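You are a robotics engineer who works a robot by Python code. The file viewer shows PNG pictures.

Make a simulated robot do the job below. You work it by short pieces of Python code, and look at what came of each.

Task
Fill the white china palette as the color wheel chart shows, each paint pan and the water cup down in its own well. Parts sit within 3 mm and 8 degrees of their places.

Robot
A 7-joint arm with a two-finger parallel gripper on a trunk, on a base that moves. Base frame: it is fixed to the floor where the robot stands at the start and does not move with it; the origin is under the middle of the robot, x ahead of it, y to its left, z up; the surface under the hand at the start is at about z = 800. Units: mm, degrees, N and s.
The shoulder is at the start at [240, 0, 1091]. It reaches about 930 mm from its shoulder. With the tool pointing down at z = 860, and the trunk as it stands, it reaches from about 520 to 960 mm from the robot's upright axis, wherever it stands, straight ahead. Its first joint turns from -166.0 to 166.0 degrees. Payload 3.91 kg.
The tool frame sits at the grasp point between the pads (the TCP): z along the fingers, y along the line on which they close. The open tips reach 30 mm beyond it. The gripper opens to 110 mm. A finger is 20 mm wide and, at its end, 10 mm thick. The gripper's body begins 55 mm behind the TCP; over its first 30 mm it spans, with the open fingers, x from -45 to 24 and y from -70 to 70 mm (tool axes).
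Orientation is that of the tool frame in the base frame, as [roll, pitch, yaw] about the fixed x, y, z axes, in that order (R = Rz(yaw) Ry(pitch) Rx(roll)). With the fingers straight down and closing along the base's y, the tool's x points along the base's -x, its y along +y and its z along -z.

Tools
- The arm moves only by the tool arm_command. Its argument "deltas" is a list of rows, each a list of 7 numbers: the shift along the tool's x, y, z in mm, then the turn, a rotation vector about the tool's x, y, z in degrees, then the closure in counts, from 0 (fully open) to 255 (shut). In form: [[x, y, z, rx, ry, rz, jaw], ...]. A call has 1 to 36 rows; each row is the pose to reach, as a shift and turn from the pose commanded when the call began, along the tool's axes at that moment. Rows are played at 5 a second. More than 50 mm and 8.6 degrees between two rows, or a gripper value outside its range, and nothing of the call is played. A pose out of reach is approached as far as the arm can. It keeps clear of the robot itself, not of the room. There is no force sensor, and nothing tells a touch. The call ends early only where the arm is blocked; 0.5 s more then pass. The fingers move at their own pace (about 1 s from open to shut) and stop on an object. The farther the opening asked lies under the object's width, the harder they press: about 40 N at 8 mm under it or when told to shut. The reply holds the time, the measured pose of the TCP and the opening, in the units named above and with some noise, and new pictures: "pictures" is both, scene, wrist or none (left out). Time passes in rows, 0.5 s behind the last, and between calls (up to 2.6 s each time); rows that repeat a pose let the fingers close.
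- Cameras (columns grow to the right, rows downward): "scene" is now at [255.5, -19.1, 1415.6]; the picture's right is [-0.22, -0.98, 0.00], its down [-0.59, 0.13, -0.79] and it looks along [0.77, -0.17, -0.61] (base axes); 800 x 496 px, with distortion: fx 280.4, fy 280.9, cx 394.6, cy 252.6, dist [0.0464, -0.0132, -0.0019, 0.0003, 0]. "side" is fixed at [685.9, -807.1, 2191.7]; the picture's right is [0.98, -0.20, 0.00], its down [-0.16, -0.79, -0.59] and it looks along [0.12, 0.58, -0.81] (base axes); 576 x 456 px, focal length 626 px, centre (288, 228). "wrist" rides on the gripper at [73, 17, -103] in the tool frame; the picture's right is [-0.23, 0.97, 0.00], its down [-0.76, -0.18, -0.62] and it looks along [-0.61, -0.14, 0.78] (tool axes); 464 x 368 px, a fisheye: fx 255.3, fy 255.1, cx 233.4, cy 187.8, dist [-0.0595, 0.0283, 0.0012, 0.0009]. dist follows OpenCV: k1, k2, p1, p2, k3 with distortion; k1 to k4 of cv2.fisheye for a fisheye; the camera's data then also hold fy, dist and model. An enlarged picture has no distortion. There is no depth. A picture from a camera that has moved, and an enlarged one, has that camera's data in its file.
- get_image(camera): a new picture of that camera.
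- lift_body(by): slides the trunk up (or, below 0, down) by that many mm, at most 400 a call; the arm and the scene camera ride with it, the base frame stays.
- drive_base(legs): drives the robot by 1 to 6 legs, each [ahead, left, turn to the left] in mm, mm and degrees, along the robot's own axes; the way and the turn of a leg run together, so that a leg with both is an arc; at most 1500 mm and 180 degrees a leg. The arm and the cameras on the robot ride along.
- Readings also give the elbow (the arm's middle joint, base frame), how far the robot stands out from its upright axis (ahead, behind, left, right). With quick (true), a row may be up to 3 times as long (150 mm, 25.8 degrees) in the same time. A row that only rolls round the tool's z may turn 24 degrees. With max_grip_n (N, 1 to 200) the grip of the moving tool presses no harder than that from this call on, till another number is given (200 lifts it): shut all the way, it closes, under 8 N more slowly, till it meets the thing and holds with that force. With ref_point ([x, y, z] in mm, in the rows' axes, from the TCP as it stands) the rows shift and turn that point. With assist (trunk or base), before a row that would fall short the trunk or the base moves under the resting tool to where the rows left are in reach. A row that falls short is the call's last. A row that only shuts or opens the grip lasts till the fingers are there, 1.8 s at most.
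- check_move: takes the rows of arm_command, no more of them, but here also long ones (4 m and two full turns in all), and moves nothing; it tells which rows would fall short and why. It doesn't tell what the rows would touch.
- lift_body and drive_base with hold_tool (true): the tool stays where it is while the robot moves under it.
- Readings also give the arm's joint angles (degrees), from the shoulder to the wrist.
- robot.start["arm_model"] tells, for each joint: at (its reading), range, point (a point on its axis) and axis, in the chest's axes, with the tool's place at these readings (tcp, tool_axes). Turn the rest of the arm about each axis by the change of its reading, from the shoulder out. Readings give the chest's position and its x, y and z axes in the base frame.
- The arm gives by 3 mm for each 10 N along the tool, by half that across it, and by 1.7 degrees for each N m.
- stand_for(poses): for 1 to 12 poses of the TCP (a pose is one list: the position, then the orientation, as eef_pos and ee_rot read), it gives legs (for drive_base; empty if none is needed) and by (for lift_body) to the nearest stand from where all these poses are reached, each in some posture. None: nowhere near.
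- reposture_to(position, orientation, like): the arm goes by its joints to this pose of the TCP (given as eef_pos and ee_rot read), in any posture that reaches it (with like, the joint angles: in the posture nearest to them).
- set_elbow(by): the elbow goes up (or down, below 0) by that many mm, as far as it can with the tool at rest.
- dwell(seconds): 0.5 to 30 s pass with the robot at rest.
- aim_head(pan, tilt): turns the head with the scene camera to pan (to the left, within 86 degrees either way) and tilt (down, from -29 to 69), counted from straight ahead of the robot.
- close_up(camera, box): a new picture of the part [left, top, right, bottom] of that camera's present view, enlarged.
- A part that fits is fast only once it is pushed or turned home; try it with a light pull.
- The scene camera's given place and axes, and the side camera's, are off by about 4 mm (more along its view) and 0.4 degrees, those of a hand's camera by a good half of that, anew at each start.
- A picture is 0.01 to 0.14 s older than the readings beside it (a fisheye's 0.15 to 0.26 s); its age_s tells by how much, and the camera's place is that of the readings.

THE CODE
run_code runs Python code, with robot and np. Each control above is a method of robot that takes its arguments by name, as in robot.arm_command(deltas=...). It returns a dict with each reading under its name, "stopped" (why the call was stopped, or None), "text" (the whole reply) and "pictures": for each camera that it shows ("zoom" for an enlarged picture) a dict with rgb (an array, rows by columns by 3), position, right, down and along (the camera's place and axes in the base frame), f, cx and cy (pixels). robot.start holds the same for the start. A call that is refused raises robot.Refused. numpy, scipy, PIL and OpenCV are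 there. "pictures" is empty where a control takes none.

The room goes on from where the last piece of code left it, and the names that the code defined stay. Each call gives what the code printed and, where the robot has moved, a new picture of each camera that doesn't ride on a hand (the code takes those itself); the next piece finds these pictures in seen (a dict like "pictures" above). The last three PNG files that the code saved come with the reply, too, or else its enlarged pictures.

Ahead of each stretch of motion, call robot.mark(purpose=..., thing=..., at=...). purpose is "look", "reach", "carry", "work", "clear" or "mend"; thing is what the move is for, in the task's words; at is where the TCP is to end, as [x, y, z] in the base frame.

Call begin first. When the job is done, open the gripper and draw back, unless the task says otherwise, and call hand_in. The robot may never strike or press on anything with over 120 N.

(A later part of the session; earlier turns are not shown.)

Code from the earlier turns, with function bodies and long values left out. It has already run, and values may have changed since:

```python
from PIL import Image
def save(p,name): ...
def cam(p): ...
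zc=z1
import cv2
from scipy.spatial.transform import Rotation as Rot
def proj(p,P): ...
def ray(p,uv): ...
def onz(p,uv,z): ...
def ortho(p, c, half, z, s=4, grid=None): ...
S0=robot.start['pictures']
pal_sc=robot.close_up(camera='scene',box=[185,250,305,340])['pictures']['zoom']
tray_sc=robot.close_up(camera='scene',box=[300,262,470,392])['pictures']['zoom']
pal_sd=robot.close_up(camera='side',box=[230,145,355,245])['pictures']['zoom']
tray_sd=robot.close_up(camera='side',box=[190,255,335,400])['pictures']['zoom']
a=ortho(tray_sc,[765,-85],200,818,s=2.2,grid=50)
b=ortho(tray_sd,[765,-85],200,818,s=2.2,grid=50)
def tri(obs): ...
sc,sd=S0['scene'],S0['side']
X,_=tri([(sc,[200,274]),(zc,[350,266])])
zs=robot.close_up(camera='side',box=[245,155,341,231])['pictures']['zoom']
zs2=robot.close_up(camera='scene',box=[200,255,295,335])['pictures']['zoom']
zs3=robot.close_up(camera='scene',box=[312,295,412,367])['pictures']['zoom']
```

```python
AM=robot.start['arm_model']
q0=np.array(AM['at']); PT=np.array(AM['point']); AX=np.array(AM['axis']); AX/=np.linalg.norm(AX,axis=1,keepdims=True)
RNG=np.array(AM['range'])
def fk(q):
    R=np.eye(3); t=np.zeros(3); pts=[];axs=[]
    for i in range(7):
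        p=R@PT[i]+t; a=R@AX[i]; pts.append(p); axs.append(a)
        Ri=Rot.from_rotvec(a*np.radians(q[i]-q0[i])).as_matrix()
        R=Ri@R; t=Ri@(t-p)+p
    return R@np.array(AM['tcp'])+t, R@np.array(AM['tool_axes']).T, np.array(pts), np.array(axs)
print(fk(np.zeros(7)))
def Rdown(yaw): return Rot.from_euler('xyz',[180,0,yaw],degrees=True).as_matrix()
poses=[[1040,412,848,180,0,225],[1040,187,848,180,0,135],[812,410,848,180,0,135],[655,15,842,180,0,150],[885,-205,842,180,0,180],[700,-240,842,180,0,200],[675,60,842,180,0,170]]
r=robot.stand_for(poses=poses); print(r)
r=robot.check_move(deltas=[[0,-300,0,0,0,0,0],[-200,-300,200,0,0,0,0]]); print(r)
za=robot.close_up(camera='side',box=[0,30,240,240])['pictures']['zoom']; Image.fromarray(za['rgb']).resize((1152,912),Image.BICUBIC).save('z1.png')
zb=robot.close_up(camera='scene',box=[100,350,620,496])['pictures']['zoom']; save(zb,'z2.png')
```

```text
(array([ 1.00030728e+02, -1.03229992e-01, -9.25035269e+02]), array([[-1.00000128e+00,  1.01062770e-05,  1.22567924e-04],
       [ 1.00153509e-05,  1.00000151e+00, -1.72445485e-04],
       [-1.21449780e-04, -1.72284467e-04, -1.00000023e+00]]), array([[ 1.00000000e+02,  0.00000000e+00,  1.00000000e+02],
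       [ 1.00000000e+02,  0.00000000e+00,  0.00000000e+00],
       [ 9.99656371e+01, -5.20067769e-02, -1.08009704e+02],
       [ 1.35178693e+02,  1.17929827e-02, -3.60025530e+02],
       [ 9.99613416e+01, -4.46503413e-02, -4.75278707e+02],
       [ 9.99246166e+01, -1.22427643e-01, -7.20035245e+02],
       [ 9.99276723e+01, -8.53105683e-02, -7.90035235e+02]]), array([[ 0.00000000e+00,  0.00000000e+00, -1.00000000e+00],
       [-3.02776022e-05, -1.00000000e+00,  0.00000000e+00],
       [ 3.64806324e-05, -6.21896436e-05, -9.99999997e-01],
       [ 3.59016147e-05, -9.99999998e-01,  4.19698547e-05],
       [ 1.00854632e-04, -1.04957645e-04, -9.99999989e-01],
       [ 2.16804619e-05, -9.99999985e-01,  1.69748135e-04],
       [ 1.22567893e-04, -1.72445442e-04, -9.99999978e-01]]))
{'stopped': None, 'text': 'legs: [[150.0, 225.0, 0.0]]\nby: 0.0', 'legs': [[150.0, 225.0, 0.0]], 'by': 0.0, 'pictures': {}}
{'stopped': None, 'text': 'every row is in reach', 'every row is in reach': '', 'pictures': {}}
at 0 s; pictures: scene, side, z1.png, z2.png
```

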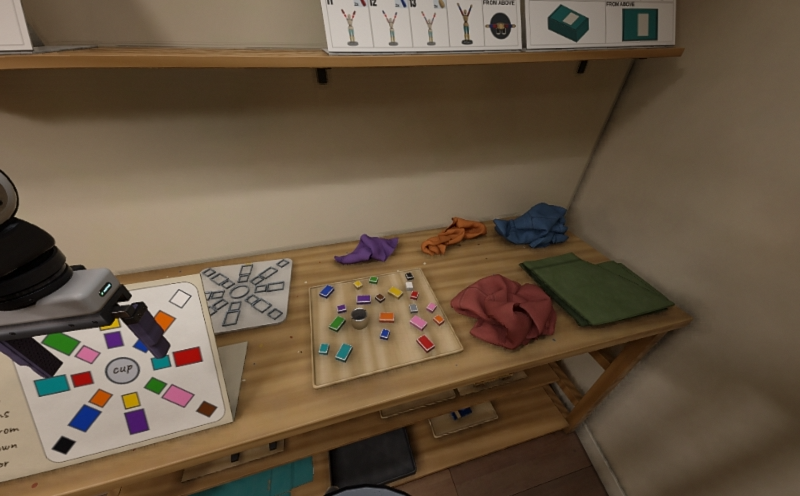

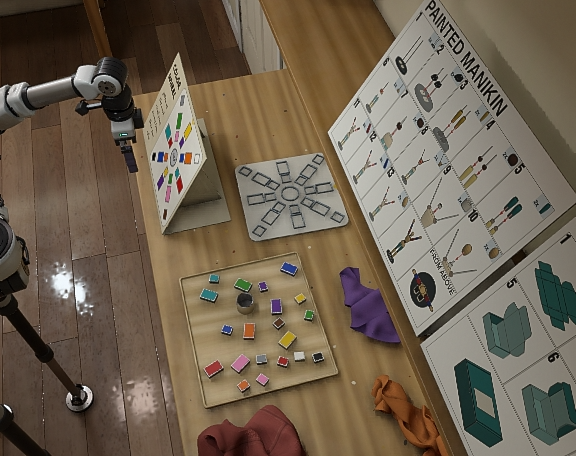

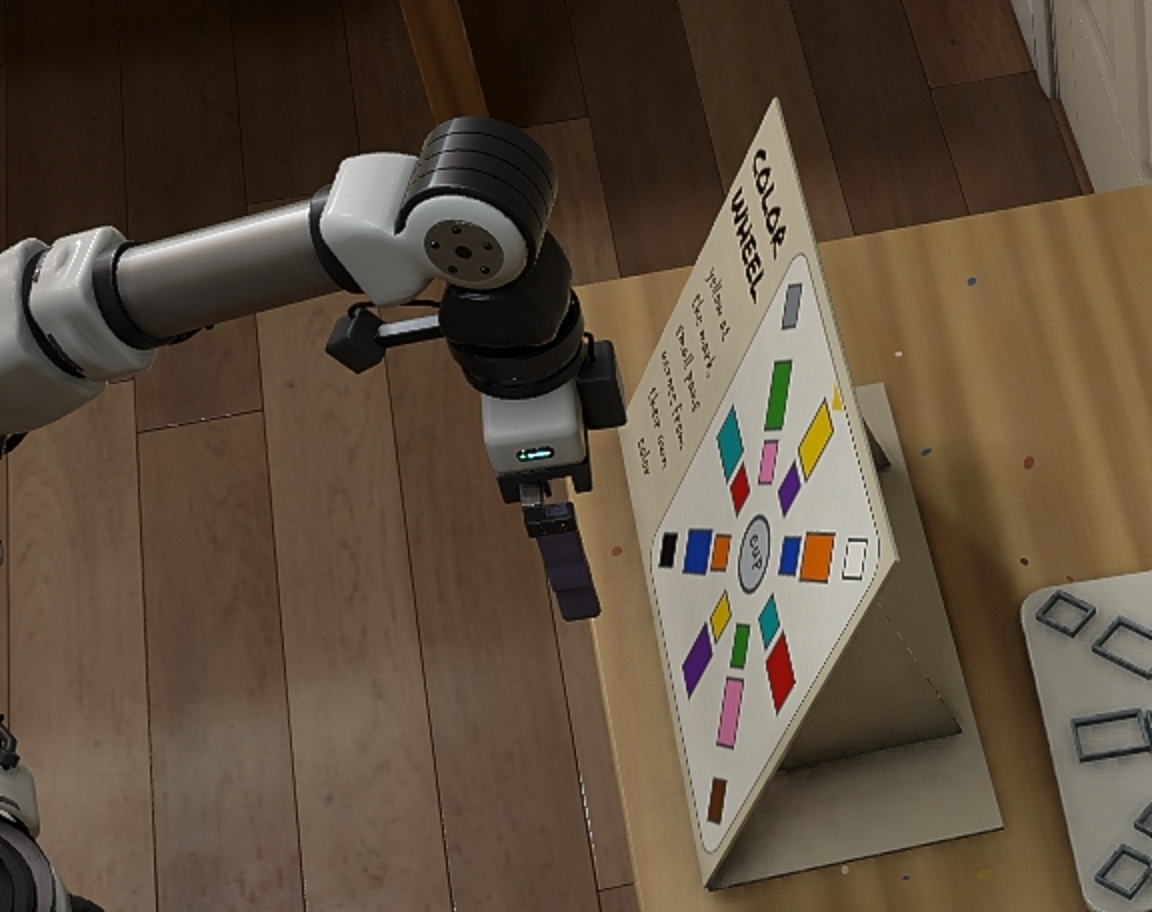

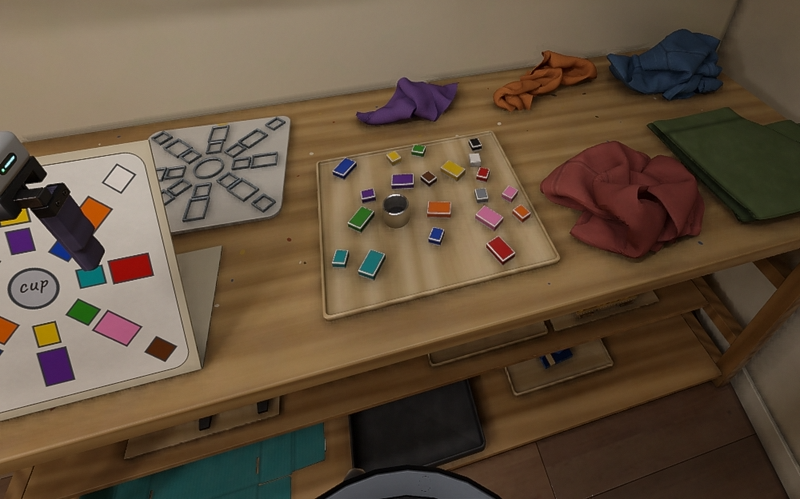

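```python
from scipy.optimize import least_squares
CH0=np.array([[702,237,1075],[677,649,1075],[533,645,812],[558,233,812]],float)
uu,vv=np.meshgrid(np.linspace(0,1,43),np.linspace(0,1,31))
CHP=(CH0[0]+uu[...,None]*(CH0[1]-CH0[0])+vv[...,None]*(CH0[3]-CH0[0])).reshape(-1,3)
def segd(a,b,P):
    t=np.clip((P-a)@(b-a)/((b-a)@(b-a)),0,1); return np.linalg.norm(P-(a+t[:,None]*(b-a)),axis=1).min()
def clear(q,chest):
    t,R,pts,axs=fk(q); pts=pts+chest; t=t+chest
    c=[segd(pts[1],pts[3],CHP)-60, segd(pts[3],pts[4],CHP)-60, segd(pts[4],pts[5],CHP)-42, segd(pts[5]-45*axs[5],pts[5]+45*axs[5],CHP)-42,
       segd(t+R@[0,-70,-80],t+R@[0,70,-80],CHP)-45, segd(t+R@[0,0,-150],t+R@[85,20,-115],CHP)-25, segd(t+R@[0,0,30],pts[5],CHP)-45]
    return np.round(c)
def ik(pos,yaw,chest,qi,ez=None):
    Rt=Rdown(yaw)
    def f(q):
        t,R,pts,_=fk(q)
        r=[t+chest-pos, Rot.from_matrix(R@Rt.T).as_rotvec()*300]
        r.append([(pts[3][2]-ez)*0.02] if ez is not None else 0.002*(q-qi))
        return np.concatenate(r)
    s=least_squares(f,np.clip(qi,RNG[:,0]+1e-3,RNG[:,1]-1e-3),bounds=(RNG[:,0],RNG[:,1]))
    return s.x,np.linalg.norm(s.fun[:6])
qi=np.array([-60,105,110,70,-20,80,100.])
RNG_=RNG.copy(); RNG[6]=[-400,400]
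for by in (120,215):
  chest=np.array([141+146,by,1163.])
  for nm,pos in dict(nl=[812,410,848],nm=[825,300,848],lm=[925,400,848],fl=[1040,412,848],fr=[1040,187,848],nr=[812,187,848],teal=[675,60,842],red=[640,-185,842],blk=[885,-205,842],blue=[870,50,842]).items():
    for ez in (60,140,230):
        q,e=ik(np.array(pos,float),180,chest,qi,ez); _,_,pts,_=fk(q)
        print(by,nm,ez,q.round(),round(e,1),(pts[3]+chest).round(),clear(q,chest).min())
RNG=RNG_
```

```text
120 nl 60 [-77. 102. 118.  98.  80.  61. 165.] 0.0 [ 496.  460. 1223.] 0.0
120 nl 140 [-65. 117. 139.  98.  58.  43. 173.] 0.0 [ 550.  411. 1303.] 31.0
120 nl 230 [-59. 121. 147.  98.  49.  38. 179.] 0.0 [ 570.  389. 1321.] 39.0
120 nm 60 [-70. 102. 117. 107.  85.  61. 147.] 0.0 [ 539.  443. 1223.] 11.0
120 nm 140 [-59. 117. 134. 107.  69.  44. 152.] 0.0 [ 580.  392. 1303.] 42.0
120 nm 230 [-49. 124. 147. 107.  54.  34. 161.] 0.0 [ 608.  345. 1339.] 54.0
120 lm 60 [-57. 103. 127.  74.  64.  59. 174.] 0.0 [ 606.  402. 1223.] 45.0
120 lm 140 [-47. 112. 147.  74.  42.  49. 183.] 0.0 [ 637.  360. 1268.] 85.0
120 lm 230 [-47. 112. 147.  74.  42.  49. 183.] 0.1 [ 637.  360. 1268.] 85.0
120 fl 60 [-28.  88. 147.  15.  34.  75. 200.] 0.6 [ 712.  273. 1119.] -14.0
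120 fl 140 [-29.  88. 147.  17.  34.  74. 199.] 0.8 [ 711.  275. 1122.] -12.0
120 fl 230 [-29.  89. 147.  17.  35.  74. 199.] 1.0 [ 711.  277. 1124.] -10.0
120 fr 60 [-22. 104. 145.  57.  42.  58. 167.] 0.0 [ 724.  236. 1223.] 83.0
120 fr 140 [-21. 105. 147.  57.  39.  57. 168.] 0.0 [ 725.  231. 1226.] 86.0
120 fr 230 [-21. 105. 147.  57.  39.  57. 168.] 0.1 [ 725.  231. 1226.] 86.0
120 nr 60 [-61. 102. 116. 115.  90.  62. 128.] 0.0 [ 588.  415. 1223.] 15.0
120 nr 140 [-51. 116. 130. 115.  77.  45. 131.] 0.0 [ 617.  361. 1303.] 38.0
120 nr 230 [-42. 124. 141. 115.  66.  35. 136.] 0.0 [ 635.  314. 1342.] 49.0
120 teal 60 [-50. 102. 119. 139. 104.  62.  91.] 0.0 [ 638.  374. 1223.] 23.0
120 teal 140 [-41. 116. 128. 139. 101.  46.  86.] 0.0 [ 658.  315. 1303.] 64.0
120 teal 230 [-32. 124. 136. 139.  99.  35.  83.] 0.0 [ 664.  267. 1343.] 71.0
120 red 60 [ -4. 102. 117. 122.  93.  61.  64.] 0.0 [ 744.  114. 1223.] 125.0
120 red 140 [  6. 116. 130. 122.  83.  44.  65.] 0.0 [ 715.   59. 1303.] 199.0
120 red 230 [ 14. 124. 140. 122.  75.  34.  68.] 0.0 [ 685.   19. 1342.] 235.0
120 blk 60 [  2. 103. 127.  77.  66.  58. 111.] 0.0 [ 741.   76. 1223.] 146.0
120 blk 140 [ 13. 112. 147.  77.  43.  47. 121.] 0.0 [ 719.   25. 1272.] 199.0
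120 blk 230 [ 13. 112. 147.  77.  43.  47. 121.] 0.1 [ 719.   25. 1272.] 199.0
120 blue 60 [-37. 102. 118. 103.  83.  60. 118.] 0.0 [ 689.  309. 1223.] 55.0
120 blue 140 [-25. 117. 137. 103.  65.  42. 125.] 0.0 [ 698.  239. 1303.] 117.0
120 blue 230 [-18. 122. 147. 103.  53.  35. 132.] 0.0 [ 699.  200. 1328.] 143.0
215 nl 60 [-73. 102. 116. 108.  86.  61. 149.] 0.0 [ 523.  545. 1223.] 6.0
215 nl 140 [-62. 117. 133. 108.  70.  44. 153.] 0.0 [ 565.  497. 1303.] 36.0
215 nl 230 [-52. 124. 146. 108.  55.  34. 162.] 0.0 [ 596.  451. 1340.] 48.0
215 nm 60 [-61. 102. 116. 112.  88.  62. 132.] 0.0 [ 586.  511. 1223.] 24.0
215 nm 140 [-51. 117. 131. 112.  74.  45. 136.] 0.0 [ 616.  457. 1303.] 52.0
215 nm 230 [-42. 124. 143. 112.  62.  34. 142.] 0.0 [ 635.  409. 1341.] 57.0
215 lm 60 [-55. 103. 122.  85.  72.  60. 158.] 0.0 [ 618.  487. 1223.] 48.0
215 lm 140 [-41. 116. 147.  85.  44.  44. 170.] 0.0 [ 654.  422. 1292.] 106.0
215 lm 230 [-41. 116. 147.  85.  44.  44. 170.] 0.0 [ 654.  422. 1292.] 106.0
215 fl 60 [-29. 100. 147.  46.  37.  62. 183.] 0.0 [ 710.  374. 1197.] 60.0
215 fl 140 [-29. 100. 147.  46.  37.  62. 183.] 0.1 [ 710.  374. 1197.] 60.0
215 fl 230 [-29. 100. 147.  46.  37.  62. 183.] 0.1 [ 710.  374. 1197.] 60.0
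215 fr 60 [-15. 104. 143.  58.  44.  58. 157.] 0.0 [ 737.  286. 1223.] 80.0
215 fr 140 [-13. 105. 147.  59.  39.  56. 159.] 0.0 [ 737.  277. 1229.] 85.0
215 fr 230 [-13. 105. 147.  59.  39.  56. 159.] 0.1 [ 737.  277. 1229.] 85.0
215 nr 60 [-48. 102. 116. 116.  90.  62. 115.] 0.0 [ 646.  460. 1223.] 34.0
215 nr 140 [-39. 116. 130. 116.  78.  45. 117.] 0.0 [ 663.  402. 1303.] 49.0
215 nr 230 [-30. 124. 141. 116.  68.  35. 122.] 0.0 [ 670.  352. 1342.] 55.0
215 teal 60 [-32. 102. 118. 134. 101.  62.  78.] 0.0 [ 706.  374. 1223.] 19.0
215 teal 140 [-22. 116. 128. 134.  95.  45.  75.] 0.0 [ 706.  314. 1303.] 65.0
215 teal 230 [-14. 124. 137. 134.  91.  35.  74.] 0.0 [ 696.  267. 1343.] 71.0
215 red 60 [ 11. 102. 118. 107.  85.  60.  67.] 0.0 [ 730.  118. 1223.] 113.0
215 red 140 [ 22. 117. 135. 107.  68.  43.  72.] 0.0 [ 686.   66. 1303.] 186.0
215 red 230 [ 31. 123. 147. 107.  55.  34.  80.] 0.0 [ 650.   35. 1334.] 216.0
215 blk 60 [ 23. 104. 144.  59.  43.  57. 120.] 0.0 [ 706.   56. 1223.] 148.0
215 blk 140 [ 24. 105. 147.  59.  40.  56. 121.] 0.0 [ 703.   51. 1227.] 152.0
215 blk 230 [ 24. 105. 147.  59.  40.  56. 121.] 0.1 [ 703.   51. 1227.] 152.0
215 blue 60 [-24. 102. 119.  99.  81.  60. 111.] 0.0 [ 724.  331. 1223.] 72.0
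215 blue 140 [-11. 117. 140.  99.  58.  42. 120.] 0.0 [ 718.  256. 1303.] 123.0
215 blue 230 [ -6. 120. 147.  99.  50.  38. 124.] 0.0 [ 713.  231. 1318.] 136.0
at 0 s; pictures: none, as the robot has not moved
```

```python
for i in range(4):
    r=robot.get_image(camera='wrist'); p=r['pictures']['wrist']; print(list(r.keys()), p['position'],p['right'],p['along'],p['age_s'])
print(r['text'])
fL=robot.close_up(camera='wrist',box=[90,130,190,210])['pictures']['zoom']; fR=robot.close_up(camera='wrist',box=[290,90,390,170])['pictures']['zoom']
print(cam(fL),fL['rgb'].shape); print(cam(fR))
Image.fromarray(np.hstack([fL['rgb'],fR['rgb']])).resize((1856,736),Image.BICUBIC).save('z1.png')
SC0=[robot.close_up(camera='scene',box=b)['pictures']['zoom'] for b in ([305,265,438,348],[330,280,463,363],[305,300,438,383])]
SD0=[robot.close_up(camera='side',box=b)['pictures']['zoom'] for b in ([195,255,291,331],[235,255,331,331],[195,320,291,396],[235,315,331,391])]
```

```text
['stopped', 'text', 'taken', 'pictures'] [ 460.1  313.3 1206.4] [0.225  0.9744 0.0011] [ 0.6083 -0.1395 -0.7813] 0.224
['stopped', 'text', 'taken', 'pictures'] [ 460.1  313.3 1206.4] [0.225  0.9744 0.0011] [ 0.6083 -0.1395 -0.7813] 0.224
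['stopped', 'text', 'taken', 'pictures'] [ 460.1  313.3 1206.4] [0.225  0.9744 0.0011] [ 0.6083 -0.1395 -0.7813] 0.224
['stopped', 'text', 'taken', 'pictures'] [ 460.1  313.3 1206.4] [0.225  0.9744 0.0011] [ 0.6083 -0.1395 -0.7813] 0.224
taken
{'position': array([ 460.1,  313.3, 1206.4]), 'right': array([0.225 , 0.9744, 0.0011]), 'down': array([ 0.7611, -0.1764,  0.6241]), 'along': array([ 0.6083, -0.1395, -0.7813]), 'f': 955.4, 'cx': 628.5, 'cy': 310.9, 'age_s': 0.224} (464, 464, 3)
{'position': array([ 460.1,  313.3, 1206.4]), 'right': array([0.225 , 0.9744, 0.0011]), 'down': array([ 0.7611, -0.1764,  0.6241]), 'along': array([ 0.6083, -0.1395, -0.7813]), 'f': 844.0, 'cx': -191.4, 'cy': 466.7, 'age_s': 0.224}
at 0 s; pictures: z1.png
```

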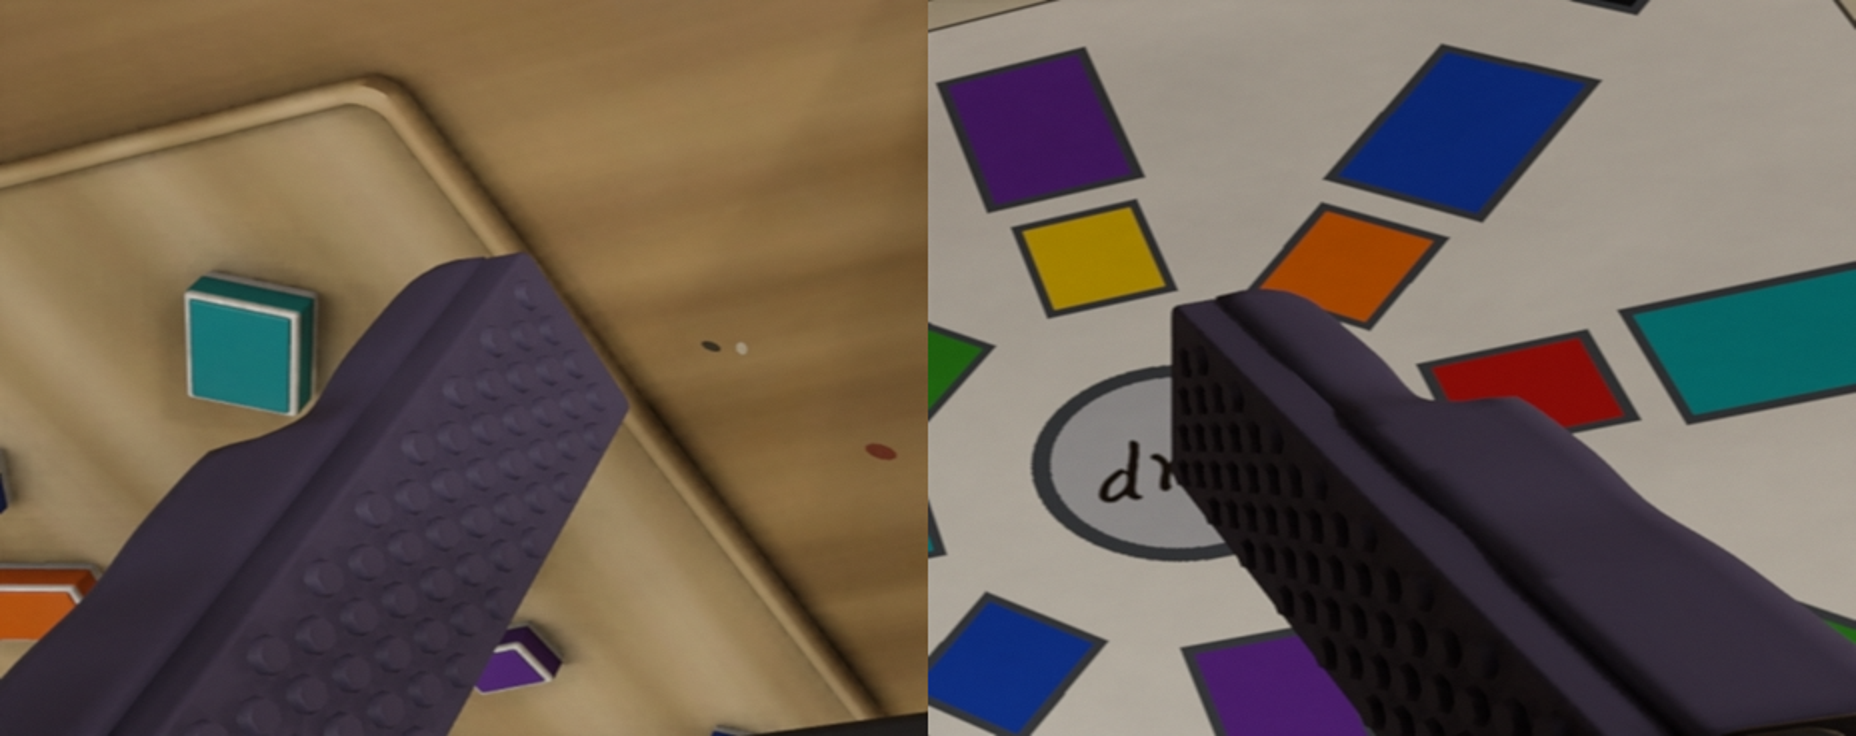

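```python
def Tof(r): return np.array(r['eef_pos'],float), Rot.from_euler('xyz',r['ee_rot'],degrees=True).as_matrix()
def totool(p,T):
    t,R=T; q=dict(p); q['position']=R.T@(p['position']-t)
    for k in('right','down','along'): q[k]=R.T@p[k]
    return q
T0=Tof(robot.start)
a=totool(fL,T0); b=totool(fR,T0); print(cam(a))
def ony(p,uv,y):
    d=ray(p,uv); t=(y-p['position'][1])/d[...,1]; return p['position']+d*t[...,None]
uvL=np.array([[526,253],[629,404]])/2-.25; uvR=np.array([[245,308],[245,455]])/2-.25
print(onz(a,uvL,30),onz(b,uvR,30)); print(ony(a,uvL,-55),ony(b,uvR,55))
# first list of pans, from the scene map (z=818)
pix=dict(Lblue=(146,186),Syellow=(348,170),Sgreen=(461,148),black=(710,161),white=(686,253),Lyellow=(578,296),Lpurple=(371,310),brown=(474,317),Sred=(700,342),Spurple=(229,355),gray=(658,450),Spink=(769,466),Lgreen=(197,466),Lorange=(487,481),Lpink=(656,560),Sorange=(780,565),Sblue=(453,595),Steal=(120,614),Lteal=(221,662),Lred=(655,704))
PAN={k:np.array([965-v[1]/2.2,115-v[0]/2.2]) for k,v in pix.items()}
def segfit(p,c,z,big,s=6,thr=None):
    h=32 if big else 22
    im=ortho(p,c,h,z,s); lab=cv2.cvtColor(cv2.GaussianBlur(im,(0,0),1.0),cv2.COLOR_RGB2LAB).astype(float); n=im.shape[0]
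    ref=np.median(lab[n//2-2*s:n//2+2*s,n//2-2*s:n//2+2*s].reshape(-1,3),0)
    d=np.linalg.norm(lab-ref,axis=-1); m=(d<(thr or 22)).astype(np.uint8)
    m=cv2.morphologyEx(m,cv2.MORPH_OPEN,np.ones((5,5),np.uint8))
    _,l=cv2.connectedComponents(m); m=(l==l[n//2,n//2]).astype(np.uint8)
    cnt=max(cv2.findContours(m,cv2.RETR_EXTERNAL,cv2.CHAIN_APPROX_NONE)[0],key=len)
    (u,v),(w,hh),an=cv2.minAreaRect(cnt); box=cv2.boxPoints(((u,v),(w,hh),an))
    W=np.stack([c[0]+h-(box[:,1]+.5)/s,c[1]+h-(box[:,0]+.5)/s],1)
    e1=W[1]-W[0]; e2=W[2]-W[1]
    if np.linalg.norm(e1)<np.linalg.norm(e2): e1,e2=e2,e1
    return W.mean(0), np.degrees(np.arctan2(e1[1],e1[0]))%180, np.linalg.norm(e1),np.linalg.norm(e2)
PF={}
for k,c in PAN.items():
    f=segfit(tray_sc,c,818,k[0]=='L',thr=14 if k=='white' else None); PF[k]=f; print(k,f[0].round(1),np.round(f[1:],1))
```

```text
{'position': array([  72.37126634,   16.34636827, -103.12868685]), 'right': array([-0.22670031,  0.97400241, -0.00279996]), 'down': array([-0.76079096, -0.17881709, -0.62378886]), 'along': array([-0.6080556 , -0.13919763,  0.78154414]), 'f': 955.4, 'cx': 628.5, 'cy': 310.9, 'age_s': 0.224}
[[ 17.20931503 -54.03879709  30.        ]
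 [  2.73377843 -52.13168606  30.        ]] [[18.39798835 54.38085355 30.        ]
 [ 6.12381153 54.37355947 30.        ]]
[[ 16.45600533 -55.          31.81804902]
 [ -0.18310026 -55.          35.57631013]] [[17.51938139 55.         32.16714262]
 [ 5.03248479 55.         32.193094  ]]
Lblue [880.4  49.2] [141.3  36.1  22.1]
Syellow [888.3 -44.4] [24.4 20.6 16.2]
Sgreen [898.5 -94.8] [64.5 19.9 16.8]
black [ 891.9 -208.3] [ 5.2 20.1 15.9]
white [ 848.5 -196.3] [173.7  23.1  18.9]
Lyellow [ 831.3 -149.1] [39.  36.3 22.6]
Lpurple [823.9 -53.4] [81.4 36.1 22.3]
brown [ 820.  -100.8] [32.4 20.5 16.3]
Sred [ 808.7 -201.7] [150.5  20.2  15.7]
Spurple [803.   10.9] [94.  20.1 16.1]
gray [ 760.1 -184.7] [175.7  21.8  16.8]
Spink [ 752.7 -235.2] [131.3  21.2  16.2]
Lgreen [754.2  25.9] [141.1  36.6  21.9]
Lorange [ 745.7 -106.1] [75.4 36.  22.5]
Lpink [ 709.9 -184.7] [37.6 36.8 23.2]
Sorange [ 707.2 -240.7] [25.1 19.8 16.1]
Sblue [693.4 -91. ] [150.8  20.2  16.1]
Steal [684.8  61.4] [164.1  21.2  16.1]
Lteal [664.4  14.8] [148.2  37.2  22.5]
Lred [ 645.7 -184.1] [23.3 36.2 22.2]
at 0 s; pictures: none, as the robot has not moved
```

```python
sc_=np.array([2,736/464])
uvL=(np.array([[526,253],[629,404]])+.5)/sc_-.5; uvR=(np.array([[245,308],[245,455]])+.5)/sc_-.5
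print(fR['rgb'].shape)
print(onz(a,uvL,30),onz(b,uvR,30)); print(ony(a,uvL,-55),ony(b,uvR,55))
```

```text
(464, 464, 3)
[[ 11.88238691 -56.69695787  30.        ]
 [ -7.02124686 -56.61558184  30.        ]] [[11.84643753 54.37696021 30.        ]
 [-4.86477047 54.36702938 30.        ]]
[[ 13.28767724 -55.          26.90712644]
 [ -5.26327435 -55.          27.05215816]] [[10.85488377 55.         32.18099337]
 [-6.15060141 55.         32.21633569]]
at 0 s; pictures: none, as the robot has not moved
```

```python
LOG=[]
def show(r):
    print({k:r[k] for k in ('stopped','time','eef_pos','ee_rot','opening','joint angles','elbow','robot x, y, heading','chest position') if k in r})
    LOG.append({k:v for k,v in r.items() if k!='pictures'})
robot.mark(purpose='reach',thing='large red paint pan',at=[646,-184,845])
r=robot.lift_body(by=70); show(r)
if r['eef_pos'][2]>1160:
    r=robot.drive_base(legs=[[146,235,0]]); show(r); print(r['text'])
```

```text
{'stopped': None, 'time': 1.4, 'eef_pos': [533.8, 296.9, 1172.6], 'ee_rot': [-179.9, 0.0, -179.9], 'opening': 109.9, 'joint angles': [-101.9, 101.7, 64.2, 110.1, 69.2, 109.3, 165.4], 'elbow': [202.3, 349.6, 1247.7], 'robot x, y, heading': [3.8, -0.5, -0.1], 'chest position': [139.3, -0.7, 1160.2]}
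{'stopped': None, 'time': 4.2, 'eef_pos': [673.5, 533.0, 1173.3], 'ee_rot': [-179.9, 0.0, -179.8], 'opening': 109.9, 'joint angles': [-101.8, 101.7, 64.2, 110.0, 69.1, 109.3, 165.4], 'elbow': [339.7, 582.2, 1249.1], 'robot x, y, heading': [144.4, 233.6, 0.3], 'chest position': [280.9, 235.6, 1158.9]}
time: 4.2
eef_pos: [673.5, 533.0, 1173.3]
ee_rot: [-179.9, 0.0, -179.8]
opening: 109.9
joint angles: [-101.8, 101.7, 64.2, 110.0, 69.1, 109.3, 165.4]
elbow: [339.7, 582.2, 1249.1]
trunk travel left (down, up): [-675.0, 8.0]
robot x, y, heading: [144.4, 233.6, 0.3]
stands out: [578.0, 340.0, 416.0, 340.0]
chest position: [280.9, 235.6, 1158.9]
chest axes: [[1.0, 0.0016, -0.0001], [-0.0016, 1.0, -0.0003], [0.0001, 0.0003, 1.0]]
head pan, tilt: [-12.5, 37.5]
at 4 s; pictures: scene, side
```

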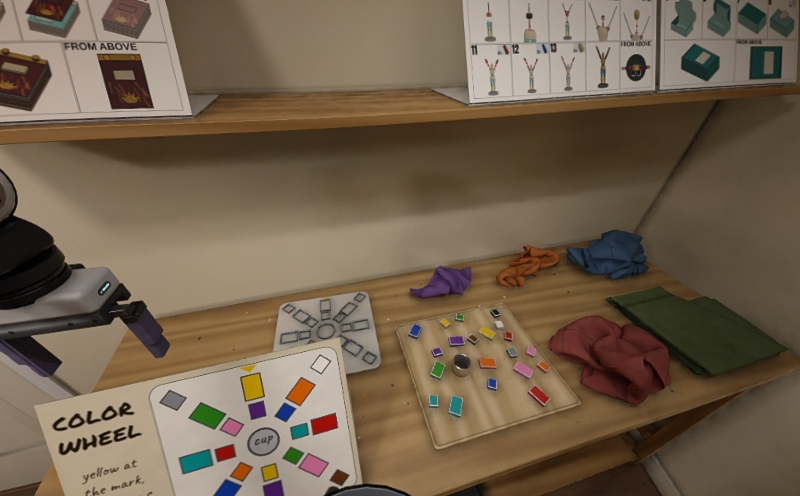

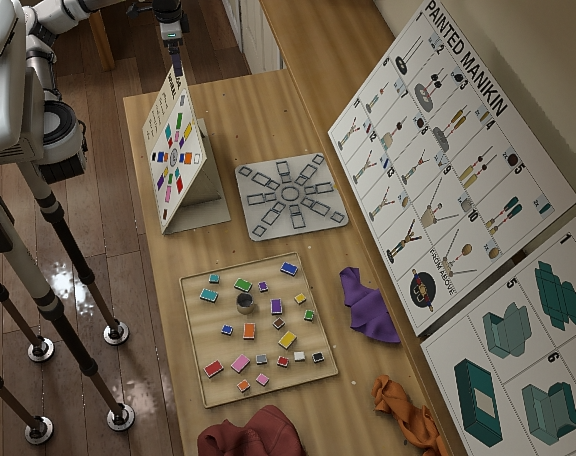

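```python
pal_sc1=robot.close_up(camera='scene',box=[265,285,398,380])['pictures']['zoom']
tray_sc1=robot.close_up(camera='scene',box=[400,300,565,425])['pictures']['zoom']
CHEST=np.array([282.,234.8,1161.])
LAST=r
CMD=dict(p=np.array(r['eef_pos'],float),yaw=180.15,jaw=0.)
def jawc(mm): return float(np.clip(255*(1-mm/110.),0,255))
def bez(C,n=400):
    C=np.array(C,float); t=np.linspace(0,1,n)[:,None]; P=[c*np.ones_like(t) for c in C]
    while len(P)>1: P=[(1-t)*a+t*b for a,b in zip(P[:-1],P[1:])]
    return P[0]
def sstep(x): x=np.clip(x,0,1); return x*x*(3-2*x)
def sample(P,Y,J,vmax=42,wmax=7.8,acc=14,v0=8,v1=5):
    # P,Y,J dense; returns poses a row apart with eased ends
    ds=np.maximum(np.linalg.norm(np.diff(P,axis=0),axis=1),np.abs(np.diff(Y))*vmax/wmax)+1e-9
    s=np.r_[0,np.cumsum(ds)]; L=s[-1]; sm=(s[1:]+s[:-1])/2
    v=np.minimum(vmax,np.minimum(np.sqrt(v0**2+2*acc*sm),np.sqrt(v1**2+2*acc*.6*(L-sm))))
    t=np.r_[0,np.cumsum(ds/v)]; n=max(1,int(np.ceil(t[-1]))); ti=np.linspace(0,t[-1],n+1)[1:]
    return [(np.array([np.interp(x,t,P[:,k]) for k in range(3)]),float(np.interp(x,t,Y)),float(np.interp(x,t,J))) for x in ti]
def rows_of(poses):
    R0=Rdown(CMD['yaw']); out=[]
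    for p,y,j in poses:
        out.append([*map(float,R0.T@(p-CMD['p'])),0.,0.,float(-(y-CMD['yaw'])),float(round(j))])
    return out
def simq(poses,q):
    q=np.array(q,float); out=[]
    for p,y,j in poses:
        for it in range(12):
            t,R,pts,axs=fk(q); Jm=np.vstack([np.cross(axs,t-pts).T,axs.T*300])
            e=np.r_[p-CHEST-t,Rot.from_matrix(Rdown(y)@R.T).as_rotvec()*300]
            if np.linalg.norm(e)<.05: break
            e*=min(1,20/np.linalg.norm(e)); free=np.ones(7,bool)
            for _ in range(3):
                dq=np.zeros(7); dq[free]=np.degrees(np.linalg.pinv(Jm[:,free])@e)
                bad=((q+dq>RNG[:,1])|(q+dq<RNG[:,0]))&free
                if not bad.any(): break
                free&=~bad
            q=q+dq
        out.append(q.copy())
    return np.array(out)
def go(poses,**kw):
    global LAST
    rows=rows_of(poses); r=robot.arm_command(deltas=rows,**kw)
    CMD.update(p=poses[-1][0].copy(),yaw=poses[-1][1],jaw=poses[-1][2]); LAST=r
    LOG.append(dict({k:v for k,v in r.items() if k!='pictures'},cmd=dict(CMD)))
    q=np.array(r['joint angles'])
    print('n',len(rows),'stop',r['stopped'],'t',r['time'],'err',(np.array(r['eef_pos'])-CMD['p']).round(1),'rot',r['ee_rot'],'cmdyaw',round(CMD['yaw'],1),'open',r['opening'],'q',q.round(),'elb',r['elbow'],'ch',r['chest position'],'clr',clear(q,CHEST).min())
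    return r
P=bez([CMD['p'],[830,470,1180],[900,400,1120],[900,270,1000]]); u=np.linspace(0,1,len(P))
ps=sample(P,CMD['yaw']+(203-CMD['yaw'])*sstep(u),jawc(37)*sstep(u))
Q=simq(ps,LAST['joint angles'])
for (p,y,j),q in zip(ps,Q): print(p.round(),round(y),q.round(),(fk(q)[2][3]+CHEST).round(),clear(q,CHEST))
print(robot.check_move(deltas=rows_of(ps))['text'])
a=ortho(pal_sc1,[925,300],170,815,s=2.5,grid=50); b=ortho(tray_sc1,[765,-85],193.2,818,s=2.2,grid=50)
Image.fromarray(np.hstack([a,b[:850]])).save('z1.png')
```

```text
[ 686.  528. 1174.] 180 [-100.  102.   65.  109.   69.  109.  165.] [ 352.  584. 1251.] [262. 253. 243. 262. 134. 204.  24.]
[ 710.  518. 1174.] 181 [-96. 103.  66. 107.  70. 108. 163.] [ 376.  584. 1256.] [262. 239. 237. 262. 135. 197.  28.]
[ 743.  501. 1171.] 182 [-91. 104.  68. 104.  70. 107. 159.] [ 409.  581. 1262.] [262. 221. 227. 262. 140. 188.  43.]
[ 777.  482. 1165.] 184 [-85. 105.  71. 101.  71. 105. 155.] [ 443.  576. 1266.] [245. 204. 216. 262. 147. 181.  63.]
[ 808.  461. 1156.] 187 [-80. 106.  73.  99.  72. 103. 150.] [ 475.  568. 1267.] [222. 188. 204. 260. 153. 173.  85.]
[ 836.  437. 1141.] 190 [-75. 106.  76.  97.  73. 101. 144.] [ 505.  559. 1265.] [200. 172. 190. 256. 156. 166. 105.]
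[ 858.  411. 1123.] 194 [-70. 105.  79.  96.  74.  99. 138.] [ 531.  549. 1261.] [180. 157. 175. 248. 155. 156. 123.]
[ 875.  383. 1101.] 197 [-66. 104.  82.  96.  75.  97. 132.] [ 553.  539. 1254.] [161. 141. 161. 237. 152. 145. 137.]
[ 887.  355. 1076.] 200 [-63. 103.  84.  96.  76.  94. 126.] [ 573.  530. 1246.] [143. 125. 146. 222. 146. 132. 147.]
[ 895.  327. 1052.] 201 [-60. 102.  86.  97.  78.  92. 121.] [ 590.  521. 1236.] [127. 110. 131. 206. 140. 119. 153.]
[ 898.  305. 1032.] 202 [-57. 100.  88.  98.  79.  90. 117.] [ 603.  513. 1228.] [113.  98. 120. 192. 136. 109. 155.]
[ 900.  288. 1016.] 203 [-56. 100.  89.  98.  80.  89. 114.] [ 612.  507. 1221.] [103.  89. 111. 181. 133. 102. 155.]
[ 900.  276. 1006.] 203 [-54.  99.  90.  99.  81.  88. 113.] [ 618.  503. 1216.] [ 97.  82. 105. 173. 132.  97. 155.]
[ 900.  270. 1000.] 203 [-54.  98.  91.  99.  82.  88. 112.] [ 622.  501. 1214.] [ 93.  79. 102. 169. 131.  95. 155.]
every row is in reach
at 4 s; pictures: scene, side, z1.png
```

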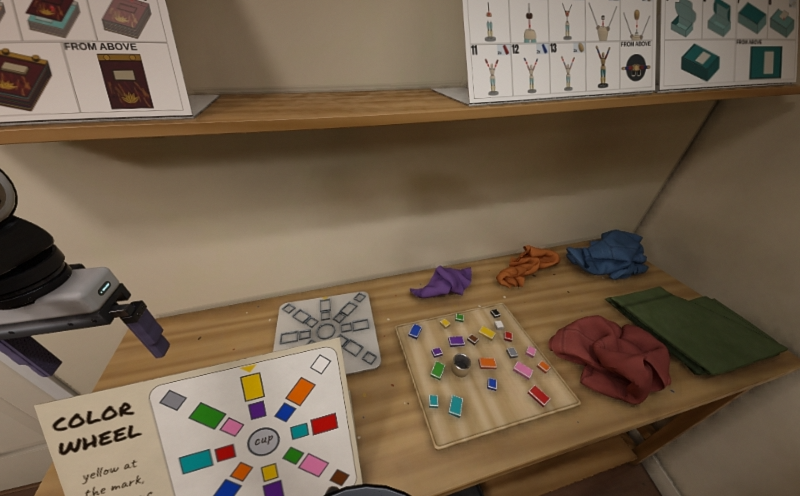

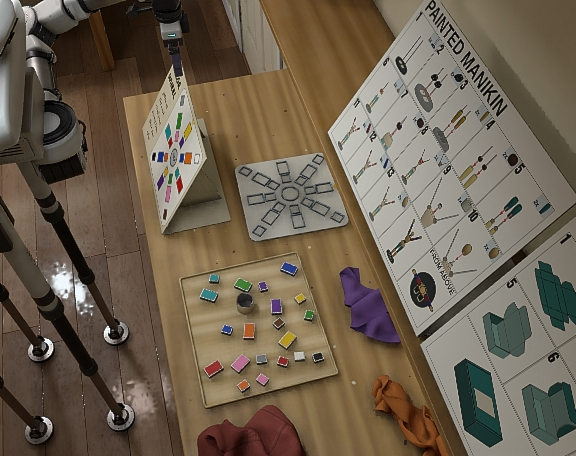

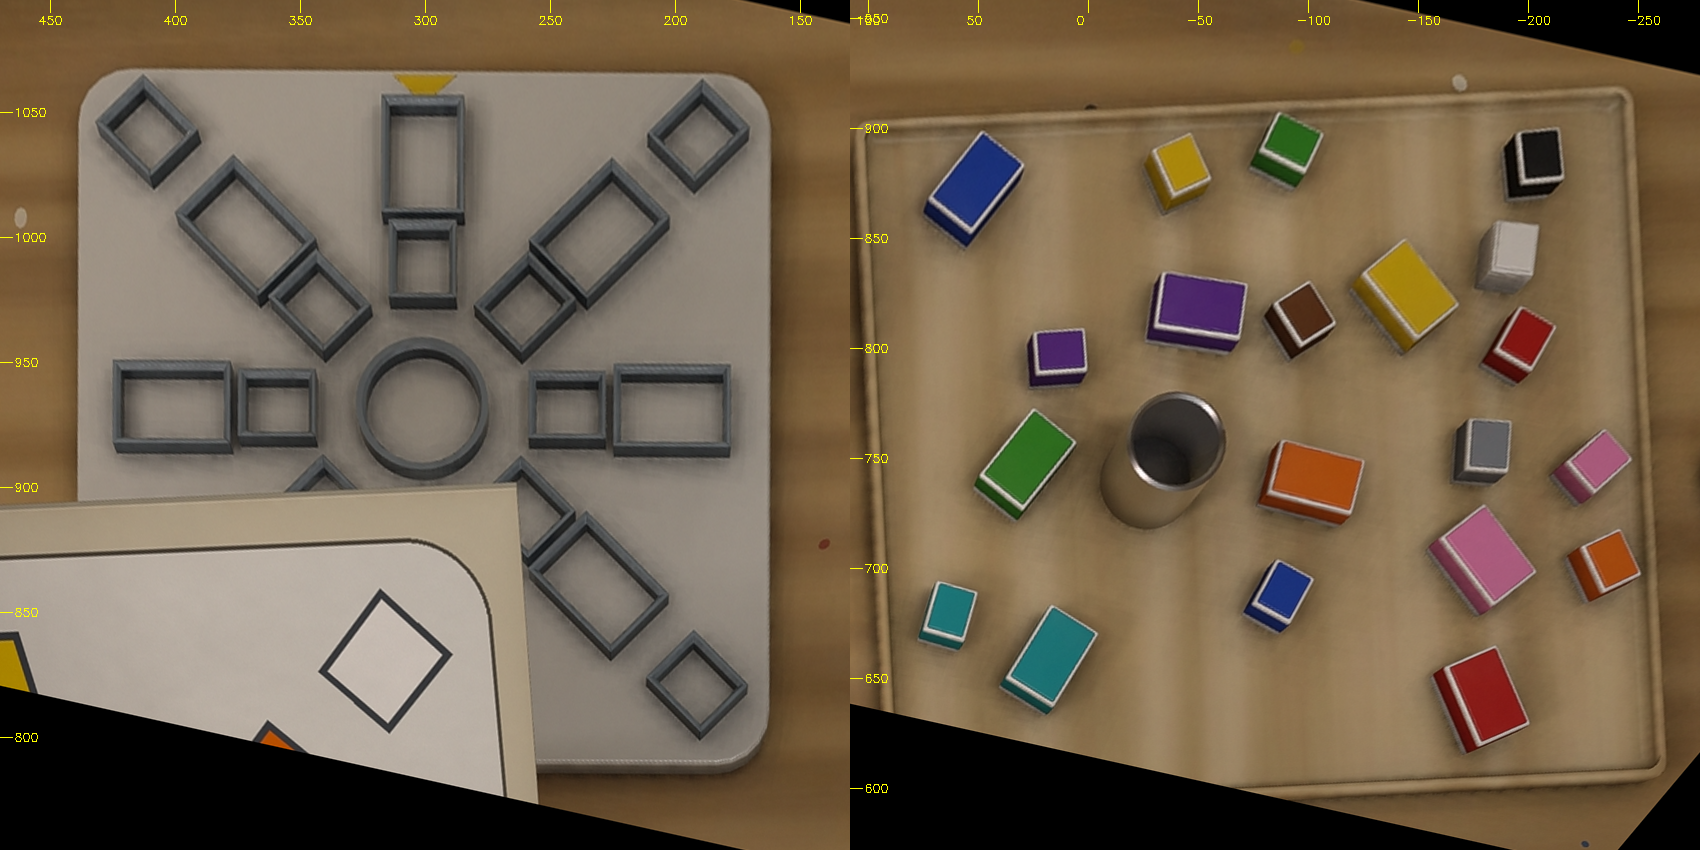

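```python
sc1=seen['scene']
def plane(p,a,b):
    n=np.cross(ray(p,np.array(a,float)),ray(p,np.array(b,float))); n/=np.linalg.norm(n); return n,n@p['position']
def lineat(pls,y):
    A=np.array([[n[0],n[2]] for n,d in pls]); b=np.array([d-n[1]*y for n,d in pls]); return np.linalg.lstsq(A,b,rcond=None)[0].round()
for y in (0,300,500):
    print(y,'top',lineat([plane(sc,[100,56],[680,49]),plane(sc1,[100,128],[700,89]),plane(sd,[345,190],[400,330])],y),'bottom',lineat([plane(sc,[100,68],[680,57]),plane(sc1,[100,139],[700,98]),plane(sd,[340,190],[395,330])],y))
print('chart corner',tri([(sc,[200,274]),(zc,[350,266]),(sc1,[340,338])]), tri([(zc,[285,18]),(sc1,[34,405])]))
Image.fromarray(np.vstack([sc['rgb'][:160],sc1['rgb'][40:200]])).resize((1600,640),Image.BICUBIC).save('z1.png')
```

```text
0 top [ 911. 1378.] bottom [ 907. 1363.]
300 top [ 899. 1378.] bottom [ 893. 1364.]
500 top [ 890. 1378.] bottom [ 884. 1365.]
chart corner (array([ 704.3,  241.6, 1071.9]), array([2.8, 2.6, 3.6])) (array([ 677.9,  642.7, 1084.3]), array([3.9, 3.9]))
at 4 s; pictures: z1.png
```

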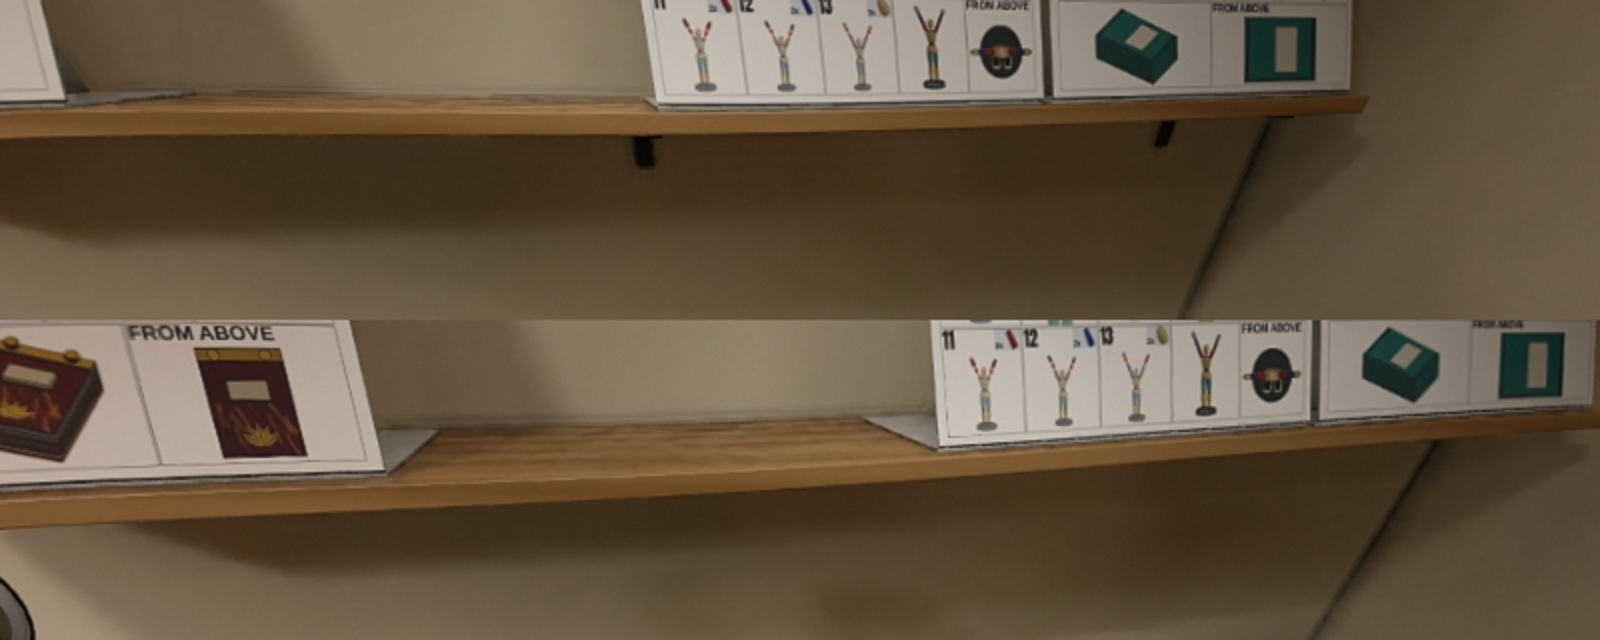

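```python
yy=np.arange(-500,900,15.); 
SH=np.array([[906-0.046*y+dx,y,1356] for y in yy for dx in range(0,200,20)]+[[906-0.046*y,y,z] for y in yy for z in range(1370,1700,20)])
CHP=CHP+[2,0,4]
def clear_sh(q,chest):
    t,R,pts,axs=fk(q); pts=pts+chest
    return round(min(segd(pts[1],pts[3],SH)-60,segd(pts[3],pts[4],SH)-60,segd(pts[4],pts[5],SH)-42,segd(pts[5]-45*axs[5],pts[5]+45*axs[5],SH)-42))
P=bez([CMD['p'],[810,470,1200],[765,400,1110],[790,340,1060],[855,270,1000]]); u=np.linspace(0,1,len(P))
ps=sample(P,CMD['yaw']+(195-CMD['yaw'])*sstep(u),jawc(37)*sstep(u))
Q=simq(ps,LAST['joint angles'])
for (p,y,j),q in zip(ps,Q): print(p.round(),round(y),q.round(),clear(q,CHEST),clear_sh(q,CHEST))
```

```text
[ 686.  527. 1175.] 180 [-100.  102.   65.  109.   69.  109.  165.] [261. 253. 242. 259. 131. 203.  22.] 140
[ 708.  514. 1178.] 180 [-96. 103.  66. 107.  69. 108. 162.] [261. 241. 238. 262. 134. 198.  27.] 117
[ 737.  492. 1175.] 181 [-91. 105.  67. 106.  69. 107. 158.] [261. 224. 229. 260. 137. 189.  37.] 87
[ 760.  463. 1162.] 183 [-87. 105.  70. 107.  69. 104. 152.] [252. 207. 215. 250. 132. 174.  43.] 62
[ 774.  432. 1142.] 185 [-84. 105.  72. 109.  70. 102. 146.] [235. 190. 199. 232. 118. 153.  43.] 47
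[ 782.  403. 1117.] 188 [-81. 104.  75. 112.  71.  98. 139.] [219. 172. 181. 209. 100. 128.  44.] 43
[ 791.  374. 1092.] 190 [-78. 103.  78. 114.  73.  95. 132.] [201. 153. 162. 185.  82. 103.  50.] 49
[ 801.  346. 1067.] 192 [-74. 103.  81. 115.  75.  93. 126.] [179. 133. 143. 163.  70.  79.  59.] 60
[ 815.  320. 1043.] 194 [-70. 102.  84. 114.  77.  90. 121.] [156. 114. 126. 146.  68.  60.  71.] 74
[ 830.  300. 1026.] 195 [-66. 101.  87. 113.  79.  89. 118.] [137.  99. 114. 137.  74.  50.  84.] 87
[ 842.  285. 1013.] 195 [-62. 100.  88. 111.  80.  88. 116.] [122.  88. 105. 132.  82.  47.  95.] 97
[ 850.  275. 1004.] 195 [-60. 100.  89. 110.  81.  87. 116.] [112.  82. 100. 130.  89.  48. 103.] 105
[ 855.  270. 1000.] 195 [-59.  99.  90. 109.  81.  87. 115.] [107.  79.  97. 130.  94.  50. 108.] 109
at 4 s; pictures: none, as the robot has not moved
```

```python
robot.mark(purpose='reach',thing='large red paint pan',at=[646,-184,843])
r=go(ps); print(Q[-1].round())
VIEWS=[]
def wz(box):
    return robot.close_up(camera='wrist',box=[int(round(x)) for x in box])['pictures']['zoom']
w=robot.get_image(camera='wrist')['pictures']['wrist']; Image.fromarray(w['rgb']).resize((928,736),Image.LANCZOS).save('z1.png')
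print(proj(w,[[1060,430,815],[1060,170,815],[800,170,815],[800,430,815]]))
```

```text
n 13 stop None t 7.4 err [ 0.  -0.4 -1.4] rot [179.9, -0.2, -165.1] cmdyaw 195.0 open 37.8 q [-59. 102.  92. 109.  79.  84. 116.] elb [592.9, 519.0, 1235.3] ch [281.5, 236.3, 1161.6] clr 50.0
[-59.  99.  90. 109.  81.  87. 115.]
[[325.10064134 214.30104977]
 [166.68341552 211.51614185]
 [145.68081808  40.64251342]
 [367.03649368  55.58745828]]
at 7 s; pictures: scene, side, z1.png
```

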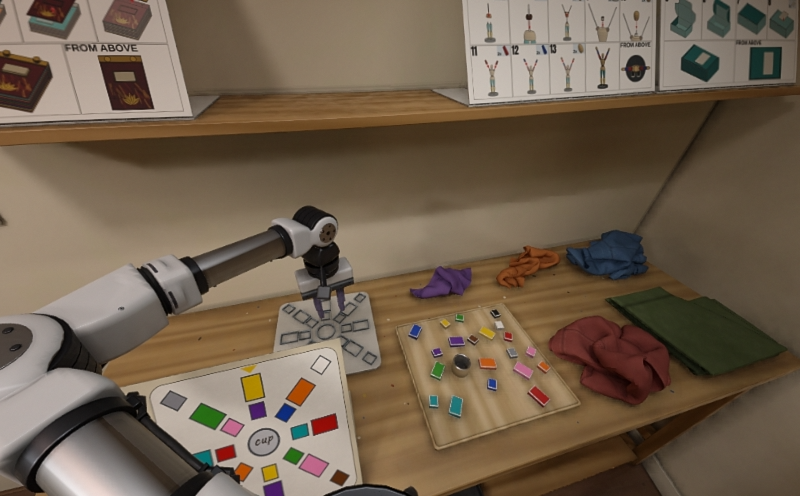

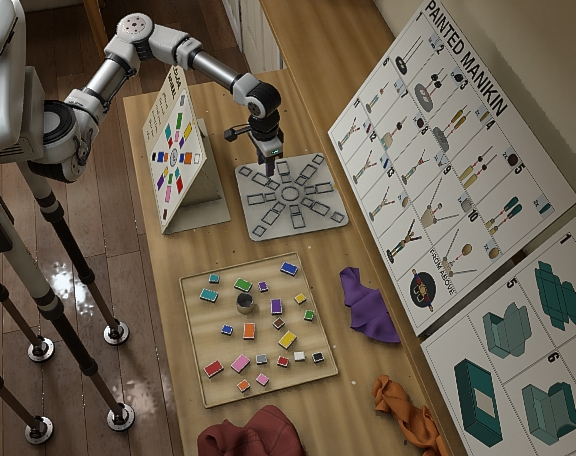

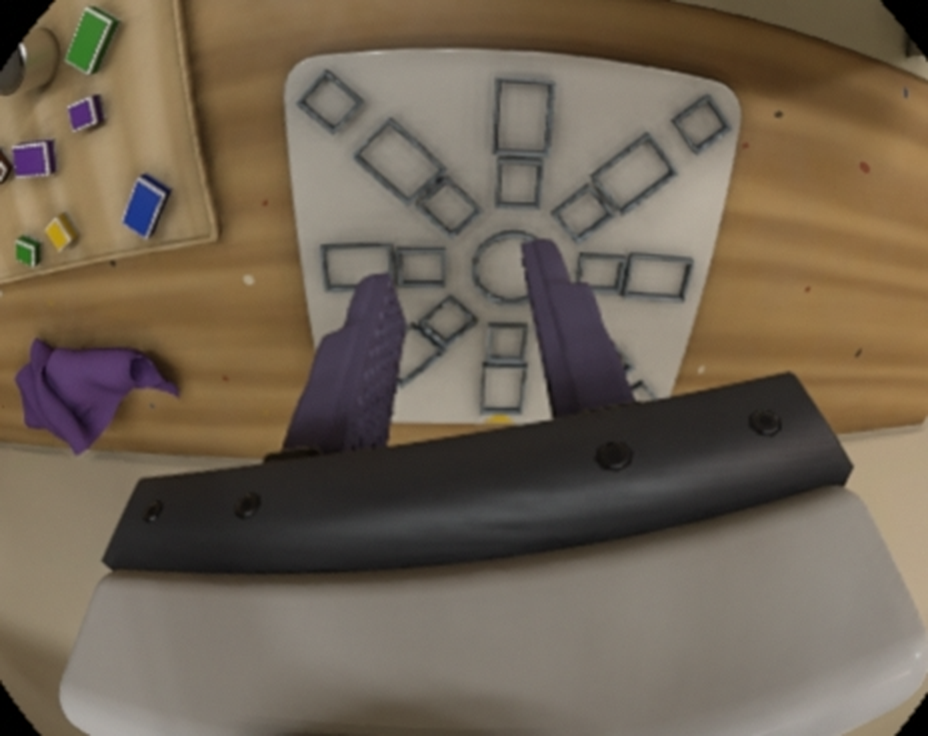

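```python
print(cam(totool(w,Tof(LAST))))
tiles=[wz(b) for b in ([140,25,260,145],[240,25,375,145],[150,105,265,215],[235,105,360,215])]
tip=wz([170,105,300,185])
tr=wz([0,60,110,150])
VIEWS.append(dict(r=LOG[-1],w=w,tiles=tiles,tip=tip,tr=tr))
print([ (t['rgb'].shape,t['f']) for t in tiles+[tip]])
def mosaic(tiles,c,half,z,s,grid=None):
    out=None
    for t in tiles:
        im=ortho(t,c,half,z,s,grid)
        if out is None: out=im
        else:
            m=cv2.dilate((out.sum(-1)==0).astype(np.uint8),np.ones((7,7),np.uint8))>0; m&=im.sum(-1)>0; out[m]=im[m]
    return out
Image.fromarray(mosaic(tiles,[925,300],150,815,4,50)).save('z1.png')
def big(p,name,k=2): Image.fromarray(p['rgb']).resize((p['rgb'].shape[1]*k,p['rgb'].shape[0]*k),Image.BICUBIC).save(name)
big(tip,'z2.png',3); big(tiles[0],'z3.png',2)
```

```text
{'position': array([  72.6532314 ,   17.45007284, -103.81672758]), 'right': array([-2.26459778e-01,  9.74020976e-01, -6.90521321e-04]), 'down': array([-0.76139438, -0.17745286, -0.62357222]), 'along': array([-0.6074542 , -0.14064128,  0.78184008]), 'f': 255.3, 'cx': 233.4, 'cy': 187.8, 'fy': 255.1, 'dist': array([-0.0595,  0.0283,  0.0012,  0.0009]), 'model': 'fisheye', 'age_s': 0.208}
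[((464, 464, 3), 720.1), ((464, 464, 3), 617.8), ((464, 464, 3), 953.3), ((464, 464, 3), 813.6), ((464, 464, 3), 849.6)]
at 7 s; pictures: z1.png, z2.png, z3.png
```

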